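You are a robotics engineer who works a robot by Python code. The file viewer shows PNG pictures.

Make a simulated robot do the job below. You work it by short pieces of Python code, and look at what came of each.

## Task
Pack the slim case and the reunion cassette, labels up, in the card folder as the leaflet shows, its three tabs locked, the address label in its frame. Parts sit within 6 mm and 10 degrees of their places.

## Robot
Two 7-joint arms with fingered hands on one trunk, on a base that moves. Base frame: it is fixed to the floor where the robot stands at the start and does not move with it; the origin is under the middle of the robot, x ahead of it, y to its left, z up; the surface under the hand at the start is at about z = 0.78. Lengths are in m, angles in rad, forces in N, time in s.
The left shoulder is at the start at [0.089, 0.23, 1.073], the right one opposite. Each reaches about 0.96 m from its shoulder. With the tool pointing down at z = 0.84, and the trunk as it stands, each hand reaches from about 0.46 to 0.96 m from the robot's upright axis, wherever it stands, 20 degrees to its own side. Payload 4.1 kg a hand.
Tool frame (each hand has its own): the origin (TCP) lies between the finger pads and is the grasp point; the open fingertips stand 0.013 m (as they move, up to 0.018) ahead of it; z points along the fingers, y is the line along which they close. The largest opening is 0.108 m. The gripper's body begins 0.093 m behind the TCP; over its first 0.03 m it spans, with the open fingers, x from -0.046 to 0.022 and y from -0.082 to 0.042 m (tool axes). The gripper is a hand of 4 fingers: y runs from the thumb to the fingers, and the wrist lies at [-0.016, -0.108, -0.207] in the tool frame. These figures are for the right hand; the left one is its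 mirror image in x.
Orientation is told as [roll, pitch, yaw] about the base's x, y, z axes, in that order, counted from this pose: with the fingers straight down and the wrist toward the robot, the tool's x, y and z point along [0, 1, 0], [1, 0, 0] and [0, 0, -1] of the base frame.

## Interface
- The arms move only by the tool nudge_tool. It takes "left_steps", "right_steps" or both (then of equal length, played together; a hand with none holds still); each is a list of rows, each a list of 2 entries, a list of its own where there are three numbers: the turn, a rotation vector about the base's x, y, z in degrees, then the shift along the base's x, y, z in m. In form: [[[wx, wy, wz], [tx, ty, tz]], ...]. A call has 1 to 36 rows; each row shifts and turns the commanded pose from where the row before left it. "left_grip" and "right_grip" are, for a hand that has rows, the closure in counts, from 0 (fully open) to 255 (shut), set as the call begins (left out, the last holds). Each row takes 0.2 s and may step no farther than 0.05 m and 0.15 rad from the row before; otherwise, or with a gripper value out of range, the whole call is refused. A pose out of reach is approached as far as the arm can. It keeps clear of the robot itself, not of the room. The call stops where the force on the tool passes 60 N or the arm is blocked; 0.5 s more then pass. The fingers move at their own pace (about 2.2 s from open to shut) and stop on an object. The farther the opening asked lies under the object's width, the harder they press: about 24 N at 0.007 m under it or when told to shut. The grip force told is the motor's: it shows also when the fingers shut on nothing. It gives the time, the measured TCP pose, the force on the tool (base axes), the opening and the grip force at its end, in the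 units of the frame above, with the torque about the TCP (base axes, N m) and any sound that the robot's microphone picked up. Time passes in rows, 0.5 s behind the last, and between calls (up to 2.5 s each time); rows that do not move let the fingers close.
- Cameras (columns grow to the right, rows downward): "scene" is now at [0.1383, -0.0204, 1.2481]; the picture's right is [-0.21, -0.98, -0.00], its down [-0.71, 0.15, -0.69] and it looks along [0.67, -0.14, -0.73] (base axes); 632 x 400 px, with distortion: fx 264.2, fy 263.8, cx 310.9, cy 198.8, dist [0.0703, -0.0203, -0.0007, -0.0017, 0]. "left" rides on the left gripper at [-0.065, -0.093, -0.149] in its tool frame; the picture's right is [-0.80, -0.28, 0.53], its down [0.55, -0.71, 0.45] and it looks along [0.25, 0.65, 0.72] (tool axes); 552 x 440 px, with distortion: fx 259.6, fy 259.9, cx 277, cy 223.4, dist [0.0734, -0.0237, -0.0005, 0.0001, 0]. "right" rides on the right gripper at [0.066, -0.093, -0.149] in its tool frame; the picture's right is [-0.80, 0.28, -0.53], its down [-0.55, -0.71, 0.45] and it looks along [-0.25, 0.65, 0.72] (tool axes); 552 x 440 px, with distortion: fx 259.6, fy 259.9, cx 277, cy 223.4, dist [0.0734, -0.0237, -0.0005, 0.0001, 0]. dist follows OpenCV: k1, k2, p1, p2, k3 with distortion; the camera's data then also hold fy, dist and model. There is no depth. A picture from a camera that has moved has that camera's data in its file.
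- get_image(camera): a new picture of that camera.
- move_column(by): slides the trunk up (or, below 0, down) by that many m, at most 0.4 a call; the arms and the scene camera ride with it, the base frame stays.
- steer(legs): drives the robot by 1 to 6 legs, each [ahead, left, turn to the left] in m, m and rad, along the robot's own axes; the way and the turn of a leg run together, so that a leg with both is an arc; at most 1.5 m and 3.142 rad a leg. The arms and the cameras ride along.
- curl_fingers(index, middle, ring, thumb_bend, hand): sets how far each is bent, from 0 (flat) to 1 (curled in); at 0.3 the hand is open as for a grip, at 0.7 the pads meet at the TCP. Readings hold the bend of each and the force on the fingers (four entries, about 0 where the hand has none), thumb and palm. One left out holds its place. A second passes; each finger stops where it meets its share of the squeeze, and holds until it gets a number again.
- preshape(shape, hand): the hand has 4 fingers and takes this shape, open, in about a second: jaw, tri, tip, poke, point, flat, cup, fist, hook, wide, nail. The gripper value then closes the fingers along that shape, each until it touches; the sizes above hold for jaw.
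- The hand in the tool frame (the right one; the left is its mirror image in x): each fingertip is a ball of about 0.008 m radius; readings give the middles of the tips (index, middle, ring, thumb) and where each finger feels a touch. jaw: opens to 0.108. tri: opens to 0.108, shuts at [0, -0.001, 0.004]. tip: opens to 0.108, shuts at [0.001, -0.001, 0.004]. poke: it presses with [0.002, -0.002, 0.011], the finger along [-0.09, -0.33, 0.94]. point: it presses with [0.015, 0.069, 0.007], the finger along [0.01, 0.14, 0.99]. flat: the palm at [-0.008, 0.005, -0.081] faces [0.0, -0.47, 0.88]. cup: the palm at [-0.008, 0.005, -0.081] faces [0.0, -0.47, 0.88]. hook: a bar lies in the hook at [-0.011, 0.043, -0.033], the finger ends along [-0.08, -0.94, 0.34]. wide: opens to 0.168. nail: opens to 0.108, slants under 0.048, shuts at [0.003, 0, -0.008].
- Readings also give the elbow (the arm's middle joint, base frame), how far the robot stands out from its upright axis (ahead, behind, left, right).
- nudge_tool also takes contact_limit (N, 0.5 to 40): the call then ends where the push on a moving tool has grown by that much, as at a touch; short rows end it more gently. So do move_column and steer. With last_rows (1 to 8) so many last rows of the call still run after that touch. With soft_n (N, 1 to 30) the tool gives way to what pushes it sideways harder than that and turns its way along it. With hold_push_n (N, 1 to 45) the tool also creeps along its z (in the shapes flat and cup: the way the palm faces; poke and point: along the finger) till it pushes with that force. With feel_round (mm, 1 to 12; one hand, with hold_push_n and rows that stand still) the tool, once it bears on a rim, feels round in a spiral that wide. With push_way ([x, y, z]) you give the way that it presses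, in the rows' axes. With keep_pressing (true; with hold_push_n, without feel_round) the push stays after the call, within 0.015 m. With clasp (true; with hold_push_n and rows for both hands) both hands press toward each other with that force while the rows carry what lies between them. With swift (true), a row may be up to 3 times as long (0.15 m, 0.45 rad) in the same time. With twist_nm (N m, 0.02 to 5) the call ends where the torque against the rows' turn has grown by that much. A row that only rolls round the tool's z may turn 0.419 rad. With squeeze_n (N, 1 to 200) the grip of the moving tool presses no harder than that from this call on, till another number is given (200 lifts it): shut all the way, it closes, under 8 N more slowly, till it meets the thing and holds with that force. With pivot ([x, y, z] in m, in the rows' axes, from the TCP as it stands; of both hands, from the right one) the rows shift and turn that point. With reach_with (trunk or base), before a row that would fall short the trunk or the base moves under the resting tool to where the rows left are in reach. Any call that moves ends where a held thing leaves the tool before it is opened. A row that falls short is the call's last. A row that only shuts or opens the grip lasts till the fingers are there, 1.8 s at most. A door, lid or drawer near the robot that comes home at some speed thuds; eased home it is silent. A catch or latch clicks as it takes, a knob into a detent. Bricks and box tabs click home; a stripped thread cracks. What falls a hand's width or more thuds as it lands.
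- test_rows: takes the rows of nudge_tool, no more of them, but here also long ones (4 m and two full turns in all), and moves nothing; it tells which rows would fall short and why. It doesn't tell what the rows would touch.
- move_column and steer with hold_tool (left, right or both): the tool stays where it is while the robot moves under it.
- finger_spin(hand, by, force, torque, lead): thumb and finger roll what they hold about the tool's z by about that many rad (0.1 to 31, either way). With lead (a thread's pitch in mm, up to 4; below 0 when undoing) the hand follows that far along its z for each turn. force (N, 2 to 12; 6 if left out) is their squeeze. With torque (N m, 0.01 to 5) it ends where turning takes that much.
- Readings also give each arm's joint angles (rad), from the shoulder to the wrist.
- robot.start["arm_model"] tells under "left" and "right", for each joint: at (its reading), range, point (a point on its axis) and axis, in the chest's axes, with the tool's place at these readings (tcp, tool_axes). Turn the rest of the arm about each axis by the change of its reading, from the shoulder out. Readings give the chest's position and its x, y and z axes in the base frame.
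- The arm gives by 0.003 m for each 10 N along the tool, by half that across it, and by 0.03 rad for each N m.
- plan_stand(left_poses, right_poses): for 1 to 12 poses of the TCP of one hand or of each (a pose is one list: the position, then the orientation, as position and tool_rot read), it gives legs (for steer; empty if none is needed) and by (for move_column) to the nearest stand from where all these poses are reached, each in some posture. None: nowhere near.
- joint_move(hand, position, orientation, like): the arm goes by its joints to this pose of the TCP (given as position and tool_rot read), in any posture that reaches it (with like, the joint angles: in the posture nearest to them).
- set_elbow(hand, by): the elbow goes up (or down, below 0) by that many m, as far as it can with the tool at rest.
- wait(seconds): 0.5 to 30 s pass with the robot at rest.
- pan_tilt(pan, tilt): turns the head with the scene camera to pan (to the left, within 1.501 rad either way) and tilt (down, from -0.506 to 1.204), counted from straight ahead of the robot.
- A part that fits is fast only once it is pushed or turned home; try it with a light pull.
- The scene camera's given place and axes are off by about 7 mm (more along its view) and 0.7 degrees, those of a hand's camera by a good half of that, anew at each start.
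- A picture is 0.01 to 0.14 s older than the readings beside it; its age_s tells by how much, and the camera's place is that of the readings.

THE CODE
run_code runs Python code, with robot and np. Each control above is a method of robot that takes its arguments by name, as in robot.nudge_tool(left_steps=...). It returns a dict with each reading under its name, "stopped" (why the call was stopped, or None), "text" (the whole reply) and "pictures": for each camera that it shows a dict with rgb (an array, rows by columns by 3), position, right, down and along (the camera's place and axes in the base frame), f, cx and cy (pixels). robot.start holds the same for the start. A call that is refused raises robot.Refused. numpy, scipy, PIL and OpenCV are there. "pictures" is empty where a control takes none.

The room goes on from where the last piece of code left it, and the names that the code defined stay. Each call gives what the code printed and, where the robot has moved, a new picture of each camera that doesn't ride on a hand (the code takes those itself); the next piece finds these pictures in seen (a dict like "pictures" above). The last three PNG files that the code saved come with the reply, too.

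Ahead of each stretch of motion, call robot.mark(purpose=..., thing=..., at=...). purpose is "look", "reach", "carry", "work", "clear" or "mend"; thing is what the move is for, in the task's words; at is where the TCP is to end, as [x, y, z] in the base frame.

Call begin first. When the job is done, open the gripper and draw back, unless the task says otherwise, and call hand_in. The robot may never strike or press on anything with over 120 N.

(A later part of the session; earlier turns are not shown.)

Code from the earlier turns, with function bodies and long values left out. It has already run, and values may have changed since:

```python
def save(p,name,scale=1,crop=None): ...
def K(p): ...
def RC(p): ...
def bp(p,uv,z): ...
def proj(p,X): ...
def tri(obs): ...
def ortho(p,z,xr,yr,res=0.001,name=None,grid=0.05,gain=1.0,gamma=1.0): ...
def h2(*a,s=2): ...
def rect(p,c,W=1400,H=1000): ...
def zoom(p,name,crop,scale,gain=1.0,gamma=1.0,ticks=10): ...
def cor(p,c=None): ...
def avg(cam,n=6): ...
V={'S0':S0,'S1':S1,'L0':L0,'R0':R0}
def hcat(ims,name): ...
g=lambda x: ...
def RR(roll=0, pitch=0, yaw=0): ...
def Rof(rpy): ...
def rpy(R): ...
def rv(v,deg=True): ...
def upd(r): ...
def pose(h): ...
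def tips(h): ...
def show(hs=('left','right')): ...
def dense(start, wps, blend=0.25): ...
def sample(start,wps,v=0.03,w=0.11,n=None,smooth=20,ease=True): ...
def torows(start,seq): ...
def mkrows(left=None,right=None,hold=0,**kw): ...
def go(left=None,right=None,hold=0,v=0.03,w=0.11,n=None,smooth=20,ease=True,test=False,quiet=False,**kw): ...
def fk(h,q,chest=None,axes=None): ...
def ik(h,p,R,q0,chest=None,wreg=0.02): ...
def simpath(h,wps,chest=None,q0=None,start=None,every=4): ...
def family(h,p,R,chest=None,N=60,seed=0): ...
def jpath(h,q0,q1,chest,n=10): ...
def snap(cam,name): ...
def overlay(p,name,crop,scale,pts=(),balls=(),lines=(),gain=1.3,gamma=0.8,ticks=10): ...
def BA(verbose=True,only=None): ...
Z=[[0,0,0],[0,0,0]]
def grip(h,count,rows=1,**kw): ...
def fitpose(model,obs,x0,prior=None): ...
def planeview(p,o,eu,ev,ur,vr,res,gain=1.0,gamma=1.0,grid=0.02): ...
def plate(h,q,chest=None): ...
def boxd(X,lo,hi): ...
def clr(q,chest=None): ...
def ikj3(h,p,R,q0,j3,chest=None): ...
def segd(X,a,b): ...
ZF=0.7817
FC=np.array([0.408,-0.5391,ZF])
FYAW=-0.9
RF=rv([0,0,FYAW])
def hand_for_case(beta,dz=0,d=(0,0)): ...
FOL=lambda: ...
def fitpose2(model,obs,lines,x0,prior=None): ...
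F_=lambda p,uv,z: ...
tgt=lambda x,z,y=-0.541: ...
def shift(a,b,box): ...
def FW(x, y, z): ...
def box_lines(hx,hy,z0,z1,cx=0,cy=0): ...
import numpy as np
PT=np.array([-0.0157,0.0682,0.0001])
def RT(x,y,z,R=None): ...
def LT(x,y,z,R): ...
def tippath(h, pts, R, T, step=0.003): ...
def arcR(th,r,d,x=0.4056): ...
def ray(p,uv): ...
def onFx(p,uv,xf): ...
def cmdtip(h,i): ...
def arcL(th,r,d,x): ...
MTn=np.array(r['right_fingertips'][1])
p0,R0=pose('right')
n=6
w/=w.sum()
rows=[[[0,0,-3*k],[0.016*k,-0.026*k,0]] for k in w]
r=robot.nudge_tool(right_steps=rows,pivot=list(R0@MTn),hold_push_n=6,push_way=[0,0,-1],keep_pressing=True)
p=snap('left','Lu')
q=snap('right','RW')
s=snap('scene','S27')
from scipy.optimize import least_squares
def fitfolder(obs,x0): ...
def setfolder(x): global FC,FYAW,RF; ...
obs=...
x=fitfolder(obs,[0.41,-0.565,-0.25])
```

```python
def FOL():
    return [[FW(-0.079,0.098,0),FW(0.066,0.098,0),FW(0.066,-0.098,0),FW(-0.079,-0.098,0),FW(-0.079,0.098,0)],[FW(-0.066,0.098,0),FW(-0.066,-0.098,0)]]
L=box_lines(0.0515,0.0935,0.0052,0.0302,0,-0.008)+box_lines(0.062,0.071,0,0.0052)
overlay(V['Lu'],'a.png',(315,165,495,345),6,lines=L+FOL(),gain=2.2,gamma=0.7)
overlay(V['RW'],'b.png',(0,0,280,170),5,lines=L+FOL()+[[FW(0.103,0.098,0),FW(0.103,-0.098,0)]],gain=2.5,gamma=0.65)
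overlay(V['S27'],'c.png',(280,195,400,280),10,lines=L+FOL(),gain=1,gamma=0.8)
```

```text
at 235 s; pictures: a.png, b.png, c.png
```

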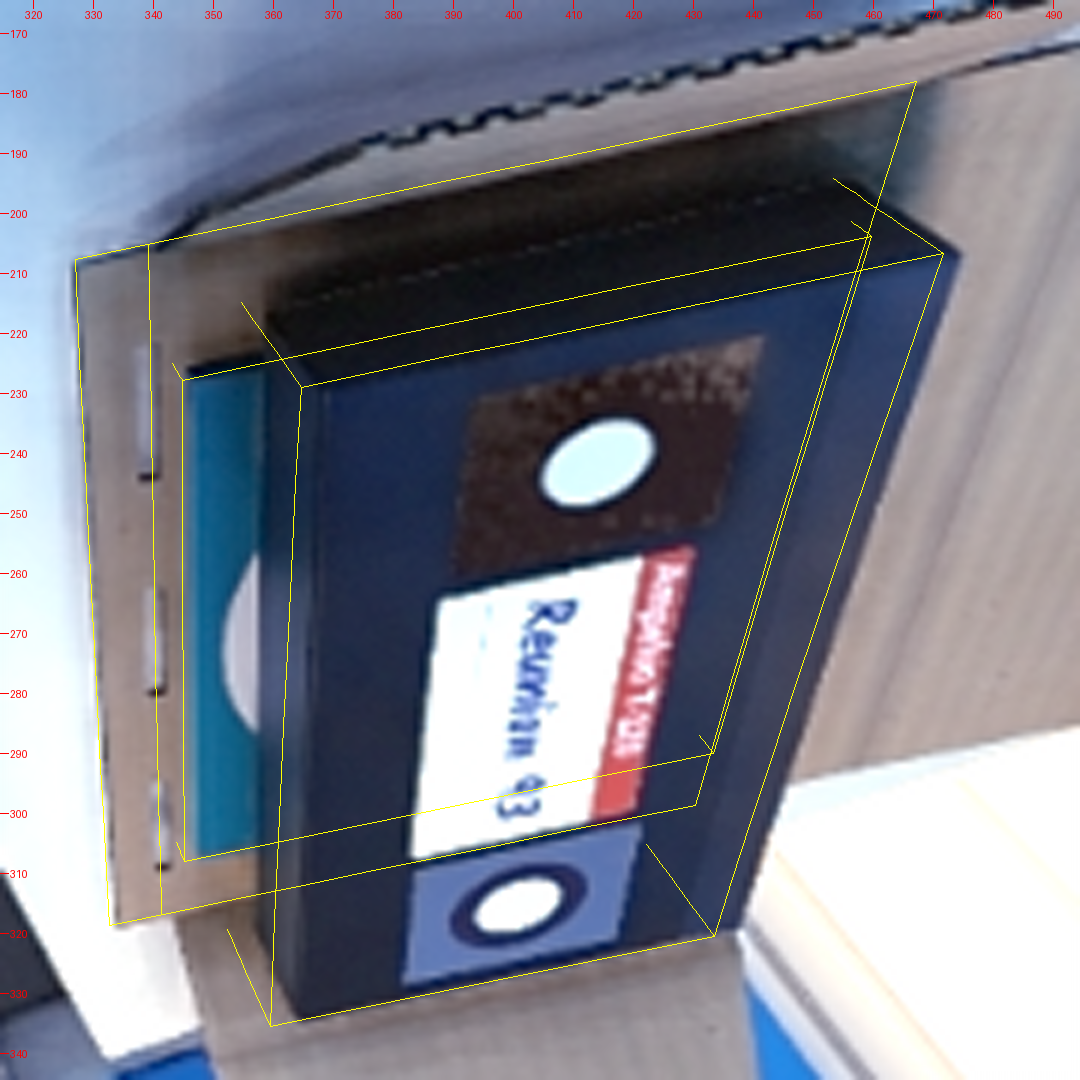

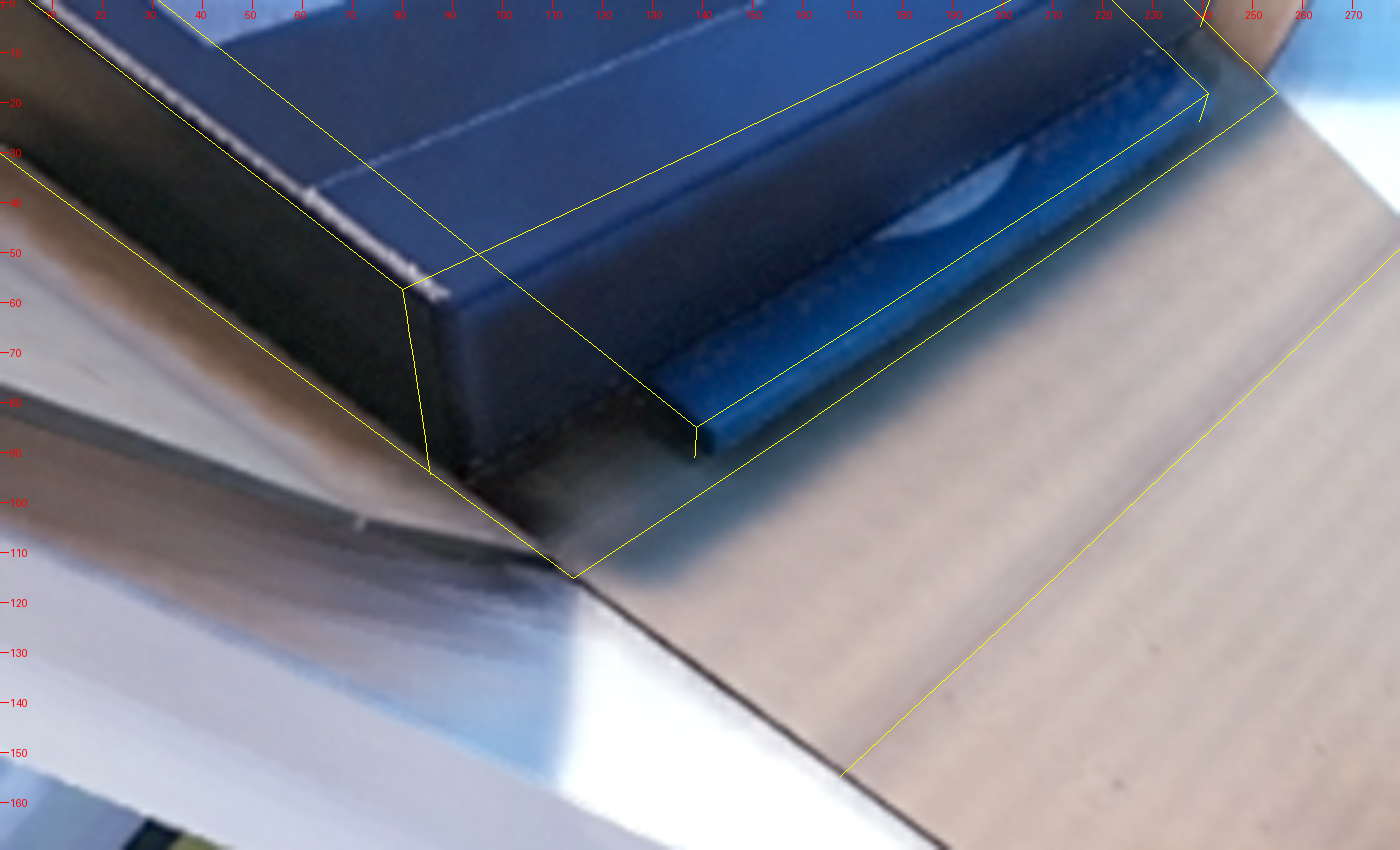

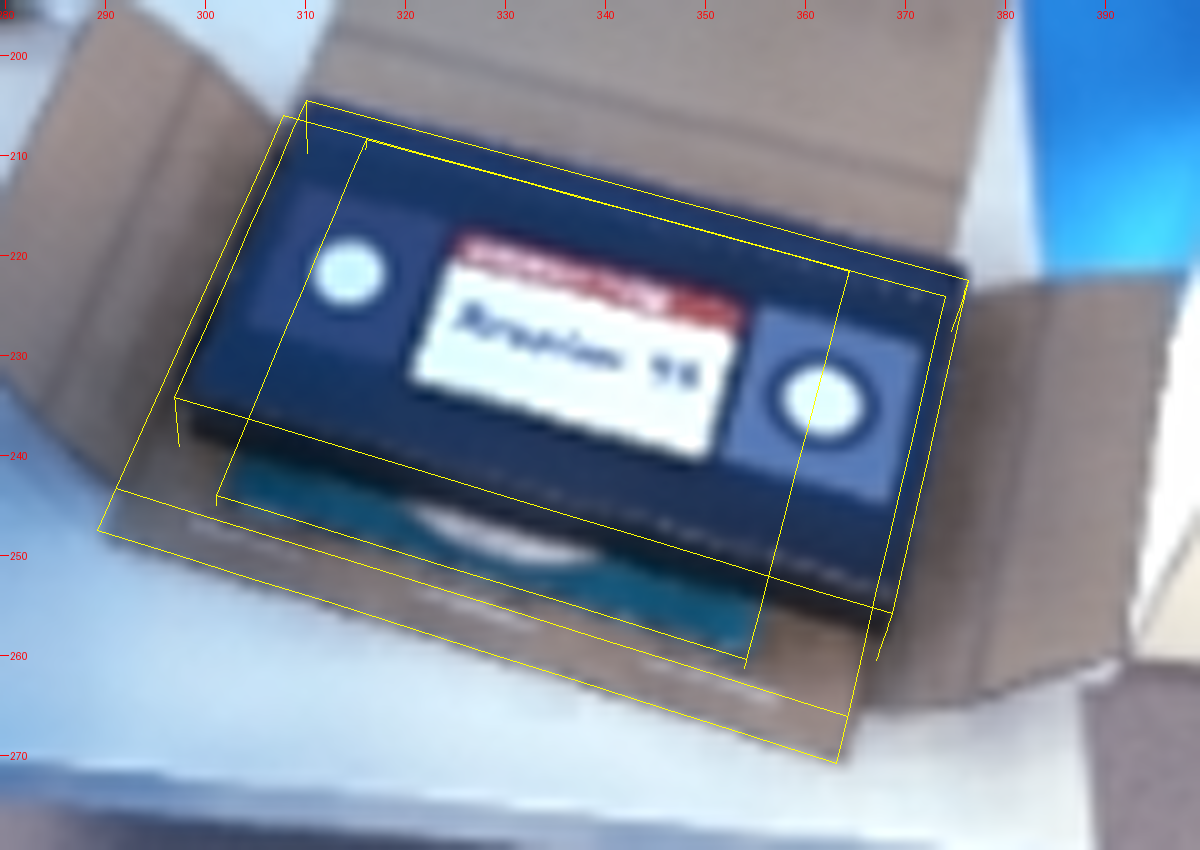

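```python
def FRR(roll,pitch,dyaw=0): return RR(roll,pitch,90+FYAW+dyaw)
def aL(th,r,d,x):
    t=np.radians(th); return FW(x,0.098+r*np.cos(t)+d*np.sin(t),-0.0007+r*np.sin(t)-d*np.cos(t))
def aR(th,r,d,x):
    t=np.radians(th); return FW(x,-0.098-r*np.cos(t)-d*np.sin(t),-0.0007+r*np.sin(t)-d*np.cos(t))
robot.mark(purpose="clear",thing="card folder lid",at=[0.575,-0.732,0.80])
r=robot.nudge_tool(right_steps=[[[0,0,0],[-0.001,0.001,0.002]],[[0,0,0],[0,0.0005,0.003]],[[0,0,0],[0,0,0.01]]]); upd(r)
MT=np.array([-0.0119,0.1153,-0.0215])
Rc=FRR(0,15)
wr=[RT(*FW(0.15,-0.005,0.05),FRR(0,11)),RT(*FW(0.05,-0.008,0.062),Rc),RT(*FW(0.0045,-0.008,0.056),Rc),RT(*FW(0.0045,-0.008,0.043),Rc)]
RLf=RR(0,60,88)
wl=[LT(0.36,-0.385,0.815,RR(0,67,95)),LT(*aL(36,0.066,0.010,-0.042),RLf)]
print(np.round(wl[-1][0]+RLf@PT,4))
robot.mark(purpose="mend",thing="reunion cassette, back to its place",at=list(np.round(wr[-1][0],3)))
r=go(left=wl,right=wr,v=0.025,quiet=True); show()
p=snap('left','Lv'); q=snap('right','RX'); s=snap('scene','S28')
save(p,'a.png',2); save(q,'b.png',2)
```

```text
[ 0.4097 -0.3993  0.8117]
t 239.3 stopped None base [-0.1063, -0.5288, -0.007] chest [-0.1029, -0.5299, 1.1965]
left pos [0.3931, -0.4316, 0.8701] rpy [ 0.1 59.9 87.8] F [-0.4, 0.3, -0.4] M [0.0, -0.03, -0.03] w 0.0 gf 0.0 point
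   elbow [0.2386, -0.0136, 1.1448] q [1.035, 1.091, -1.3, 1.883, -1.548, 0.984, -0.688] ff [0.0, 0.1, 0.0, 0.0, 0.0, 0.1]
   tips [[0.4093, -0.3978, 0.8114], [0.3846, -0.3812, 0.9071], [0.369, -0.3763, 0.913], [0.405, -0.3893, 0.8553]]
right pos [0.3664, -0.6796, 0.8337] rpy [ 0.1 15.  74.3] F [1.2, 0.4, 0.6] M [0.0, 0.0, -0.01] w 0.0 gf 0.1 flat
   elbow [0.1767, -1.0109, 0.9838] q [0.572, 0.799, -0.782, 2.271, 1.052, -1.489, -0.038] ff [0.0, 0.0, 0.0, 0.1, 0.1, 0.0]
   tips [[0.3829, -0.5776, 0.829], [0.4097, -0.5703, 0.8244], [0.4292, -0.5851, 0.8318], [0.3685, -0.6182, 0.8491]]
  >> left joints allow a turn about the tool's z of: [3.84, -6.283]
  >> right joints allow a turn about the tool's z of: [1.222, -3.491]
at 239 s; pictures: scene, a.png, b.png
```

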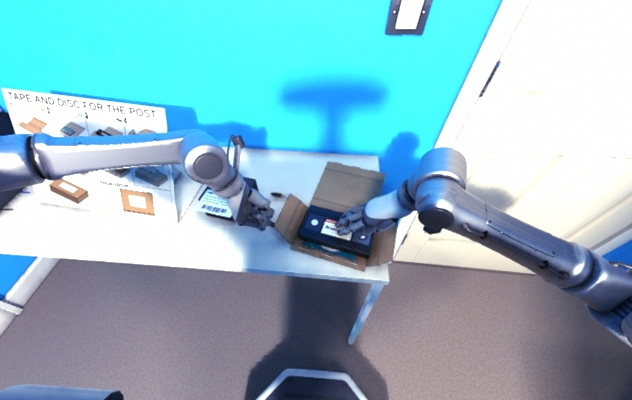

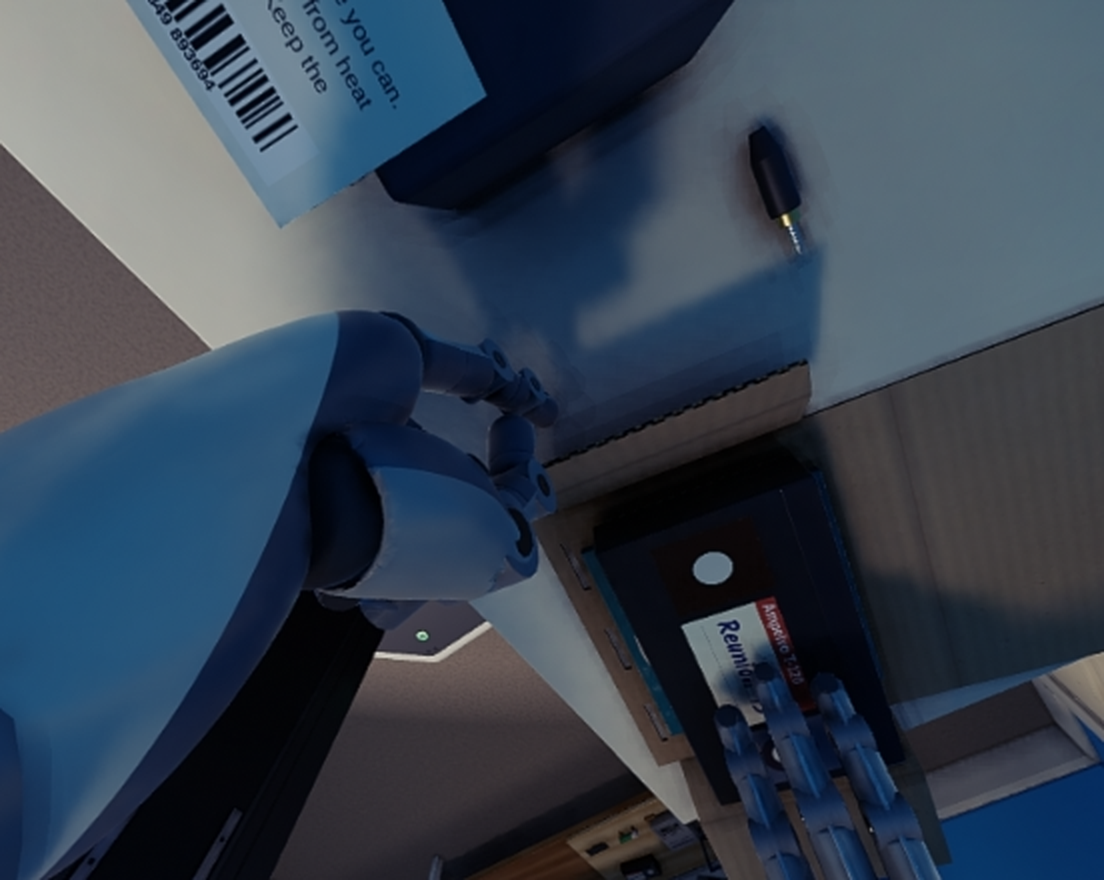

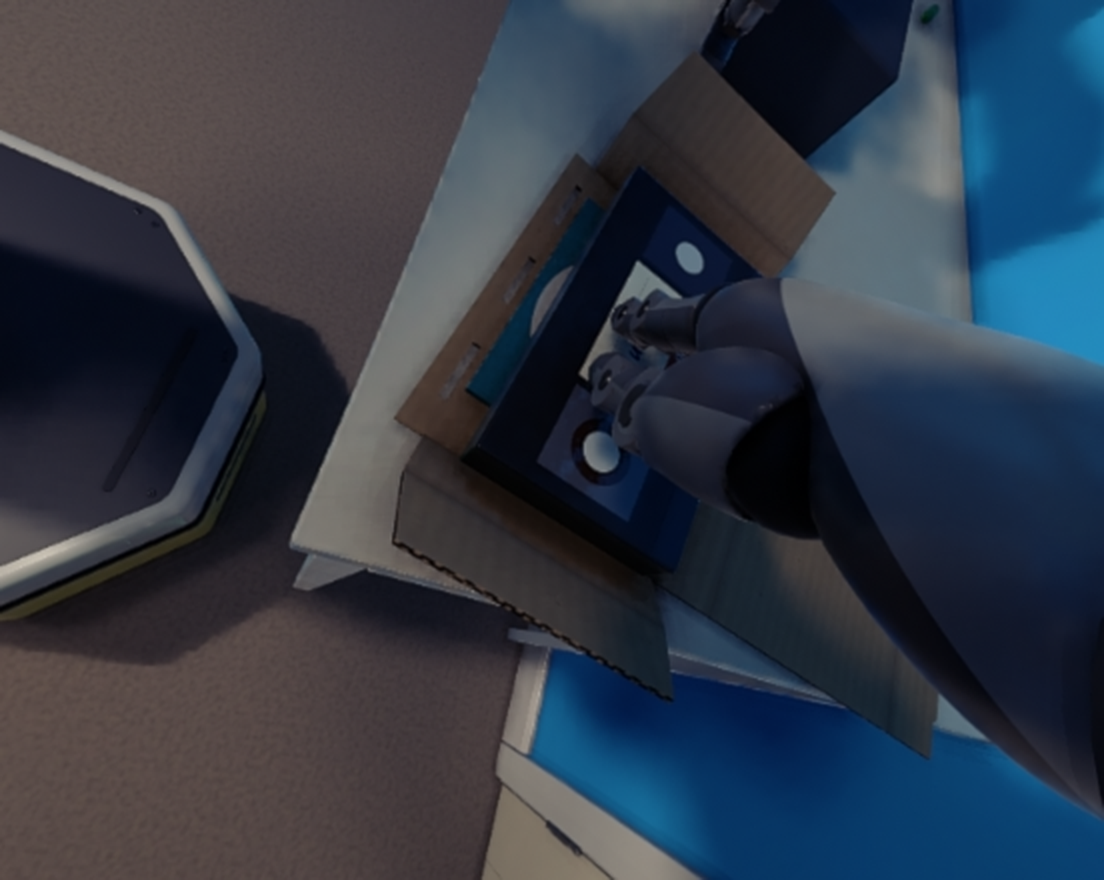

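```python
d=RF@np.array([-0.0045,0.0075,0])
rows=[[[0,0,0],[0,0,-0.003]]]*2+[Z]*2+[[[0,0,0],list(d/4)]]*4+[Z]
r=robot.nudge_tool(right_steps=rows,hold_push_n=2.5,push_way=[0,0,-1],keep_pressing=True); upd(r); show(('right',))
p=snap('left','Lw'); q=snap('right','RY'); s=snap('scene','S29')
L=box_lines(0.0515,0.0935,0.0052,0.0302)+box_lines(0.062,0.071,0,0.0052)
overlay(p,'a.png',(260,170,480,420),4,lines=L+FOL(),gain=2.5,gamma=0.7)
overlay(q,'b.png',(185,60,400,310),4,lines=L+FOL(),gain=2.5,gamma=0.65)
overlay(s,'c.png',(280,195,400,280),10,lines=L+FOL(),gain=1,gamma=0.8)
```

```text
t 241.3 stopped None base [-0.1063, -0.5288, -0.007] chest [-0.1033, -0.5298, 1.1964]
right pos [0.3635, -0.6703, 0.8271] rpy [ 0.  14.5 74.1] F [1.2, -1.5, 2.4] M [0.24, -0.11, -0.12] w 0.0 gf 0.0 flat
   elbow [0.178, -1.0053, 0.9749] q [0.565, 0.782, -0.798, 2.267, 1.023, -1.478, -0.03] ff [0.0, 2.4, 0.0, 0.1, 0.1, 0.0]
   tips [[0.3811, -0.567, 0.8239], [0.4072, -0.5611, 0.8187], [0.4267, -0.576, 0.8261], [0.3658, -0.609, 0.843]]
  >> right_still pressing with: 2.5
  >> right_touch: [-, [-0.0124, 0.1155, -0.0154], -, -]
  >> right joints allow a turn about the tool's z of: [1.222, -3.491]
at 242 s; pictures: scene, a.png, b.png, c.png
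```

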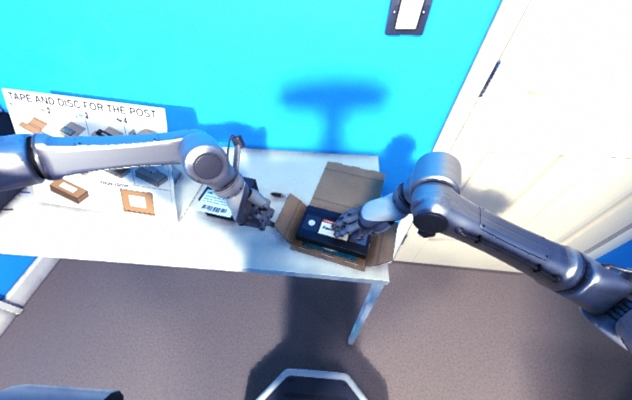

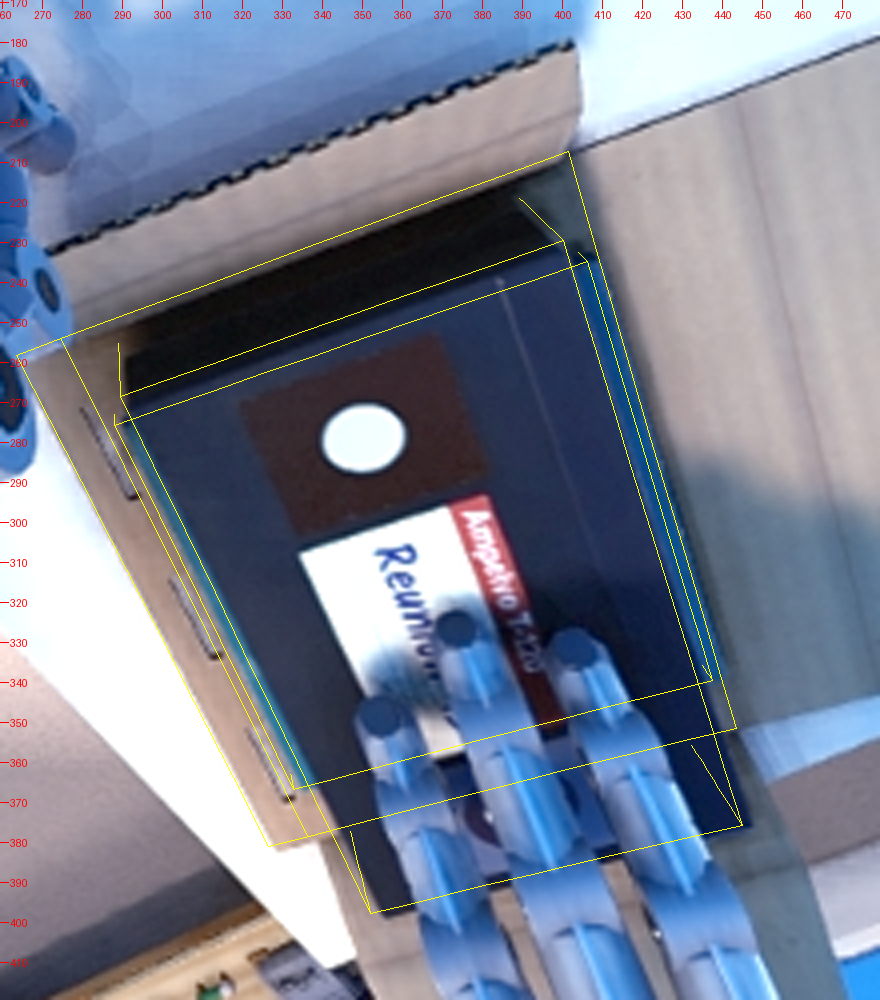

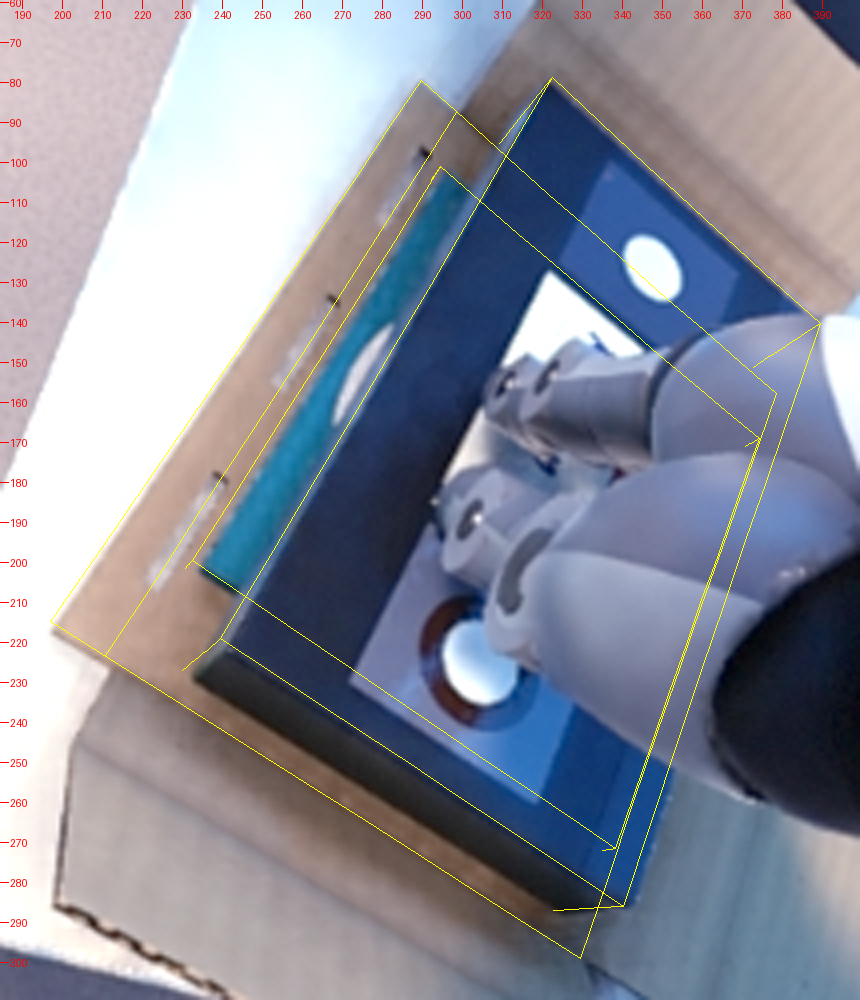

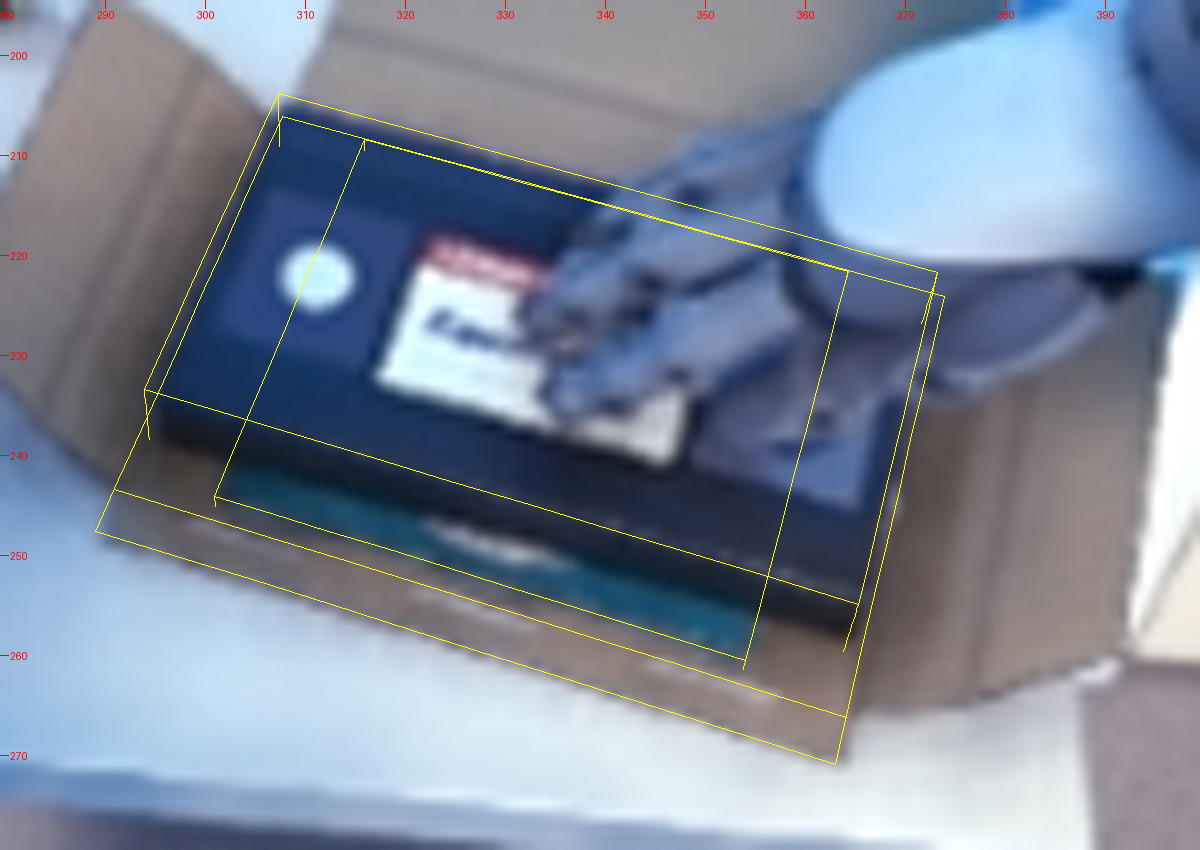

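```python
robot.mark(purpose="work",thing="hold the cassette and folder down",at=[0.3635,-0.669,0.82])
d=RF@np.array([0.0005,-0.0015,0])
r=robot.nudge_tool(right_steps=[[[0,0,0],list(d/3)]]*3+[Z]*3,hold_push_n=13,push_way=[0,0,-1],keep_pressing=True); upd(r)
robot.mark(purpose="work",thing="card folder, left side wall",at=list(np.round(LT(*aL(97,0.063,0.0073,-0.042),RLf)[0],3)))
pts=[aL(th,0.064,0.0073,-0.042) for th in (48,60,72,84,96)]
rows=tippath('left',pts,RLf,PT,step=0.008)
r=robot.nudge_tool(left_steps=rows+[Z]*2); upd(r); show()
p=snap('left','Lx'); q=snap('right','RZ')
overlay(p,'a.png',(220,100,460,360),4,lines=L+FOL(),gain=2.5,gamma=0.7)
overlay(q,'b.png',(185,30,430,310),4,lines=L+FOL(),gain=2.5,gamma=0.65)
```

```text
t 246.4 stopped None base [-0.1063, -0.5287, -0.007] chest [-0.1034, -0.5281, 1.1941]
left pos [0.3774, -0.4905, 0.9062] rpy [-0.2 59.8 87.8] F [0.5, 1.7, -0.6] M [0.11, -0.04, 0.0] w 0.1037 gf 0.0 point
   elbow [0.2728, -0.0489, 1.1565] q [1.154, 0.995, -1.309, 1.955, -1.59, 1.031, -0.464] ff [2.0, 0.0, 0.0, 0.1, 0.1, 0.0]
   tips [[0.3936, -0.4551, 0.8486], [0.3686, -0.4402, 0.9433], [0.3531, -0.4354, 0.9491], [0.3892, -0.4482, 0.8915]]
right pos [0.3647, -0.6688, 0.8208] rpy [-0.2 12.3 74.4] F [0.0, 2.2, 13.1] M [1.45, -0.55, 0.12] w 0.0 gf 0.1 flat
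   elbow [0.1707, -1.0044, 0.9673] q [0.541, 0.785, -0.791, 2.264, 1.012, -1.433, -0.059] ff [0.0, 12.9, 0.0, 0.0, 0.0, 0.0]
   tips [[0.3816, -0.5654, 0.8217], [0.4072, -0.5587, 0.8173], [0.4272, -0.5741, 0.8242], [0.3663, -0.6081, 0.8389]]
  >> left_mean force: [1.01, 1.76, -0.25]
  >> left_touch: [[-0.0141, 0.0659, 0.0048], -, -, -]
  >> right_mean force: [0.08, 2.53, 12.96]
  >> right_still pressing with: 13
  >> right_touch: [-, [-0.0118, 0.1156, -0.0165], -, -]
  >> left joints allow a turn about the tool's z of: [4.014, -6.283]
at 246 s; pictures: scene, a.png, b.png
```

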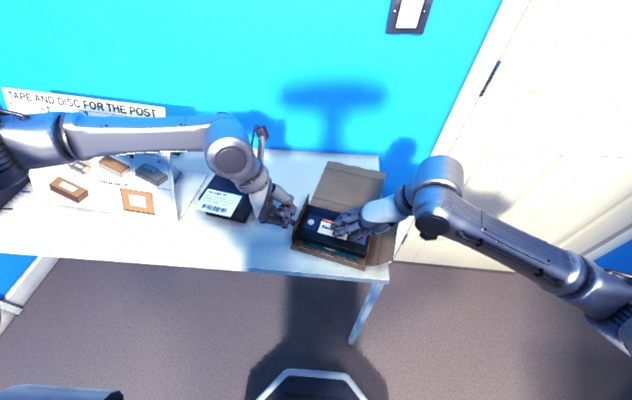

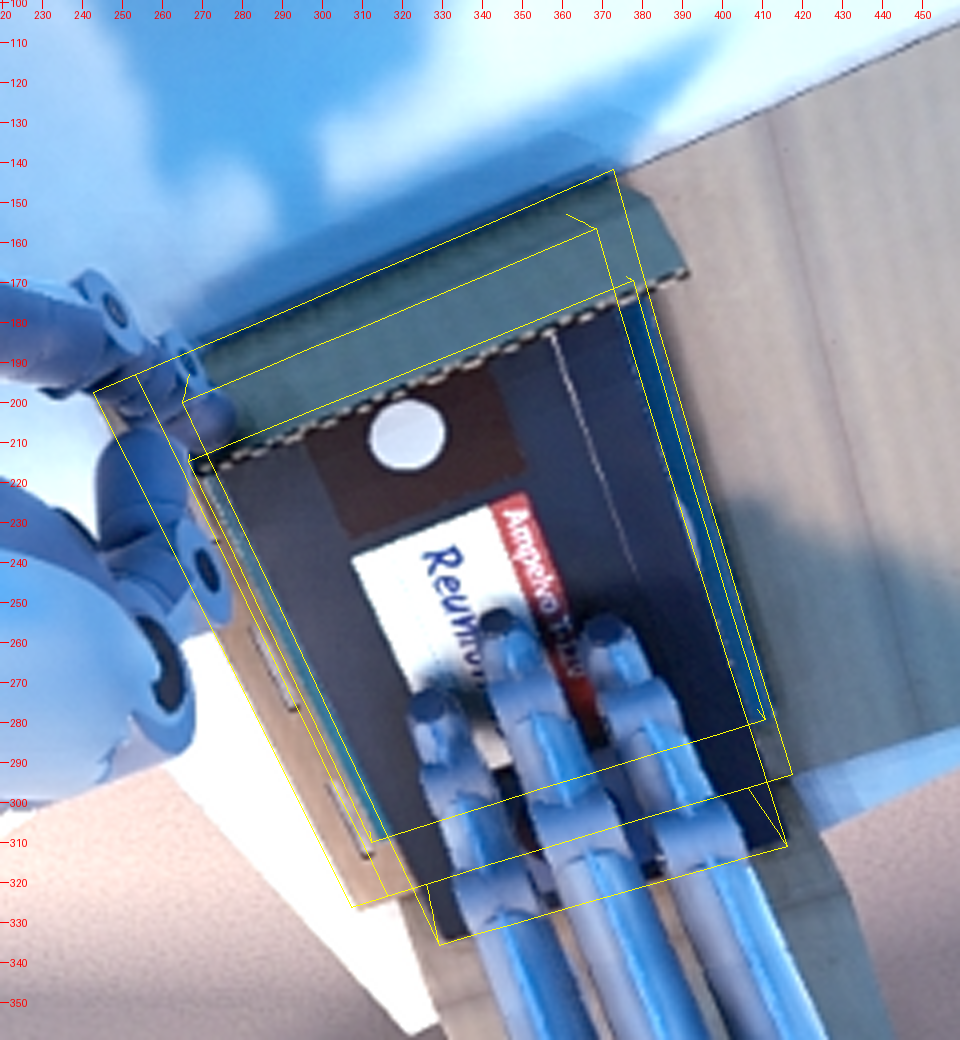

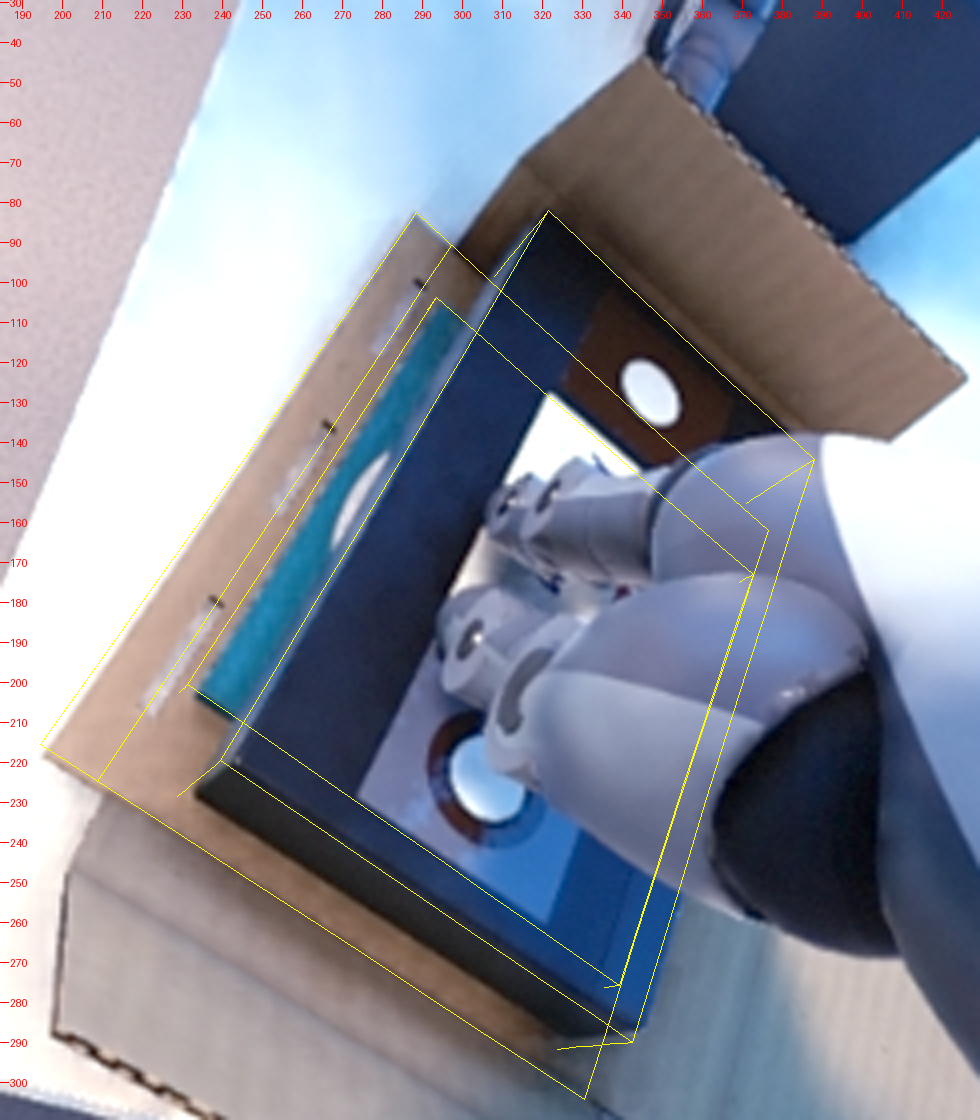

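```python
def toF(w): return RF.T@(np.array(w)-FC)
print(toF(tips('left')[0]).round(4))
def oL(ps,rho,d,x,wall=95):
    t=np.radians(ps); w=np.radians(wall)
    return FW(x,0.098+0.034*np.cos(w)+rho*np.cos(t)+d*np.sin(t),-0.0007+0.034*np.sin(w)+rho*np.sin(t)-d*np.cos(t))
wl=[LT(*oL(ps,rho,0.0073,-0.042),RR(0,T,88)) for ps,rho,T in [(108,0.029,59),(120,0.028,57),(132,0.0275,54),(144,0.027,50)]]
robot.mark(purpose="work",thing="card folder, left flap",at=list(np.round(LT(*oL(183,0.026,0.009,-0.042),RR(0,35,88))[0],3)))
r=go(left=wl,v=0.006,hold=2,quiet=True,smooth=3); show()
p=snap('left','Ly'); q=snap('right','Ra')
overlay(p,'a.png',(220,100,460,360),4,lines=L+FOL(),gain=2.5,gamma=0.7)
overlay(q,'b.png',(185,30,430,310),4,lines=L+FOL(),gain=2.5,gamma=0.65)
```

```text
[-0.0423  0.0992  0.0669]
t 248.9 stopped None base [-0.1063, -0.5288, -0.009] chest [-0.1053, -0.5299, 1.195]
left pos [0.3695, -0.5189, 0.8901] rpy [-0.3 49.7 87.5] F [1.9, 1.3, 5.9] M [0.36, -0.18, -0.01] w 0.1037 gf 0.1 point
   elbow [0.3148, -0.1055, 1.1646] q [1.264, 0.843, -1.375, 1.927, -1.684, 1.183, -0.274] ff [5.1, 0.1, 0.1, 0.1, 0.0, 0.0]
   tips [[0.3865, -0.4749, 0.8382], [0.3605, -0.4759, 0.9353], [0.3449, -0.472, 0.9418], [0.3816, -0.4747, 0.8831]]
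right pos [0.3643, -0.6715, 0.8229] rpy [-0.2 12.4 74.3] F [-1.3, -4.2, 11.8] M [1.41, -0.57, 0.0] w 0.0 gf 0.0 flat
   elbow [0.1712, -1.0063, 0.9674] q [0.543, 0.789, -0.787, 2.269, 1.016, -1.438, -0.054] ff [0.1, 13.5, 0.0, 0.0, 0.1, 0.0]
   tips [[0.3815, -0.5681, 0.8234], [0.4058, -0.5641, 0.8169], [0.4271, -0.577, 0.826], [0.3661, -0.6108, 0.8409]]
  >> left_mean force: [1.17, 2.74, 6.27]
  >> left_touch: [[-0.0119, 0.0732, 0.0065], -, -, -]
  >> right_mean force: [-1.58, -2.79, 13.81]
  >> right_still pressing with: 13
  >> right_touch: [-, [-0.0115, 0.1139, -0.0138], -, -]
  >> left joints allow a turn about the tool's z of: [4.014, -6.283]
at 249 s; pictures: scene, a.png, b.png
```

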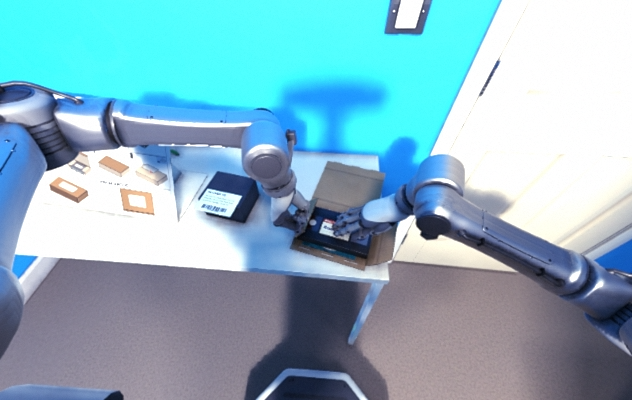

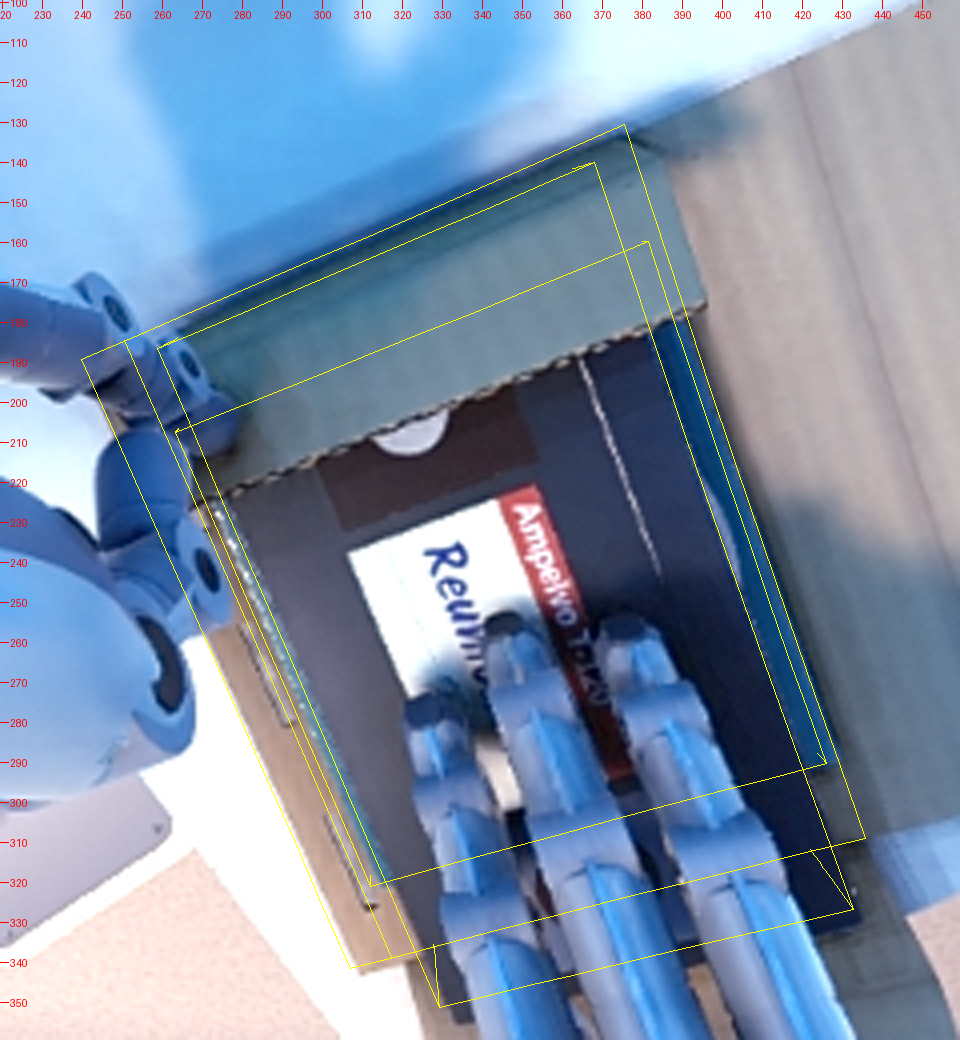

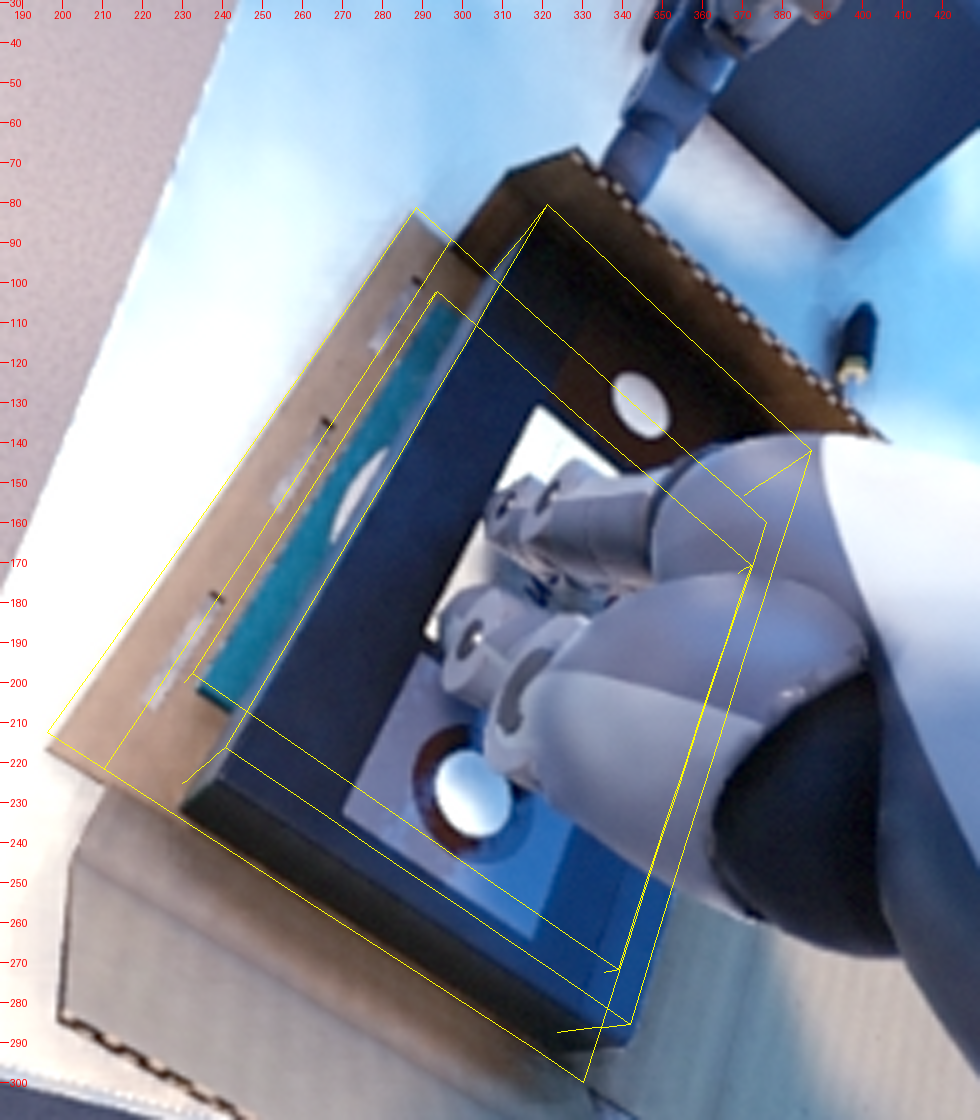

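```python
print(toF(tips('left')[0]).round(4), toF(cmdtip('left',0)).round(4))
wl=[LT(*oL(ps,rho,0.0085,-0.042,wall=96),RR(0,T,88)) for ps,rho,T in [(156,0.026,46),(168,0.025,42),(179,0.025,38)]]
print([toF(p_+R_@PT).round(4) for p_,R_ in wl])
off=cmdtip('left',0)-tips('left')[0]
wl=[(p_-off*0.5,R_) for p_,R_ in wl]
r=go(left=wl,v=0.005,hold=2,quiet=True,smooth=3); show()
print(toF(tips('left')[0]).round(4))
p=snap('left','Lz'); q=snap('right','Rb')
overlay(p,'a.png',(220,100,460,360),4,lines=L+FOL(),gain=2.5,gamma=0.7)
overlay(q,'b.png',(185,30,430,310),4,lines=L+FOL(),gain=2.5,gamma=0.65)
```

```text
[-0.0438  0.0782  0.0565] [-0.0433  0.0782  0.0533]
[array([-0.042 ,  0.0742,  0.0515]), array([-0.042 ,  0.0718,  0.0466]), array([-0.042 ,  0.0696,  0.042 ])]
t 251.4 stopped None base [-0.1063, -0.5288, -0.007] chest [-0.1046, -0.5314, 1.1943]
left pos [0.369, -0.5383, 0.8675] rpy [-0.2 38.  88. ] F [0.1, 2.6, 5.5] M [0.38, -0.07, 0.0] w 0.1037 gf 0.0 point
   elbow [0.3475, -0.169, 1.1711] q [1.353, 0.674, -1.452, 1.841, -1.719, 1.346, -0.154] ff [5.8, 0.0, 0.0, 0.1, 0.0, 0.0]
   tips [[0.3858, -0.4847, 0.826], [0.3595, -0.5054, 0.9204], [0.3438, -0.503, 0.9275], [0.3808, -0.4936, 0.8697]]
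right pos [0.3651, -0.6722, 0.821] rpy [-0.3 12.8 74.1] F [-2.3, -7.0, 13.7] M [1.43, -0.56, -0.01] w 0.0 gf 0.1 flat
   elbow [0.1716, -1.005, 0.9701] q [0.545, 0.787, -0.791, 2.267, 1.016, -1.442, -0.054] ff [0.0, 13.5, 0.0, 0.0, 0.1, 0.1]
   tips [[0.3812, -0.5697, 0.82], [0.4083, -0.5628, 0.8165], [0.428, -0.5778, 0.8235], [0.367, -0.6114, 0.8386]]
  >> left_mean force: [0.31, 1.87, 5.85]
  >> left_touch: [[-0.011, 0.0765, 0.004], -, -, -]
  >> right_mean force: [-1.96, -4.83, 12.25]
  >> right_still pressing with: 13
  >> right_touch: [-, [-0.0122, 0.1165, -0.017], -, -]
  >> left joints allow a turn about the tool's z of: [4.189, -6.109]
[-0.0418  0.0686  0.0443]
at 251 s; pictures: scene, a.png, b.png
```

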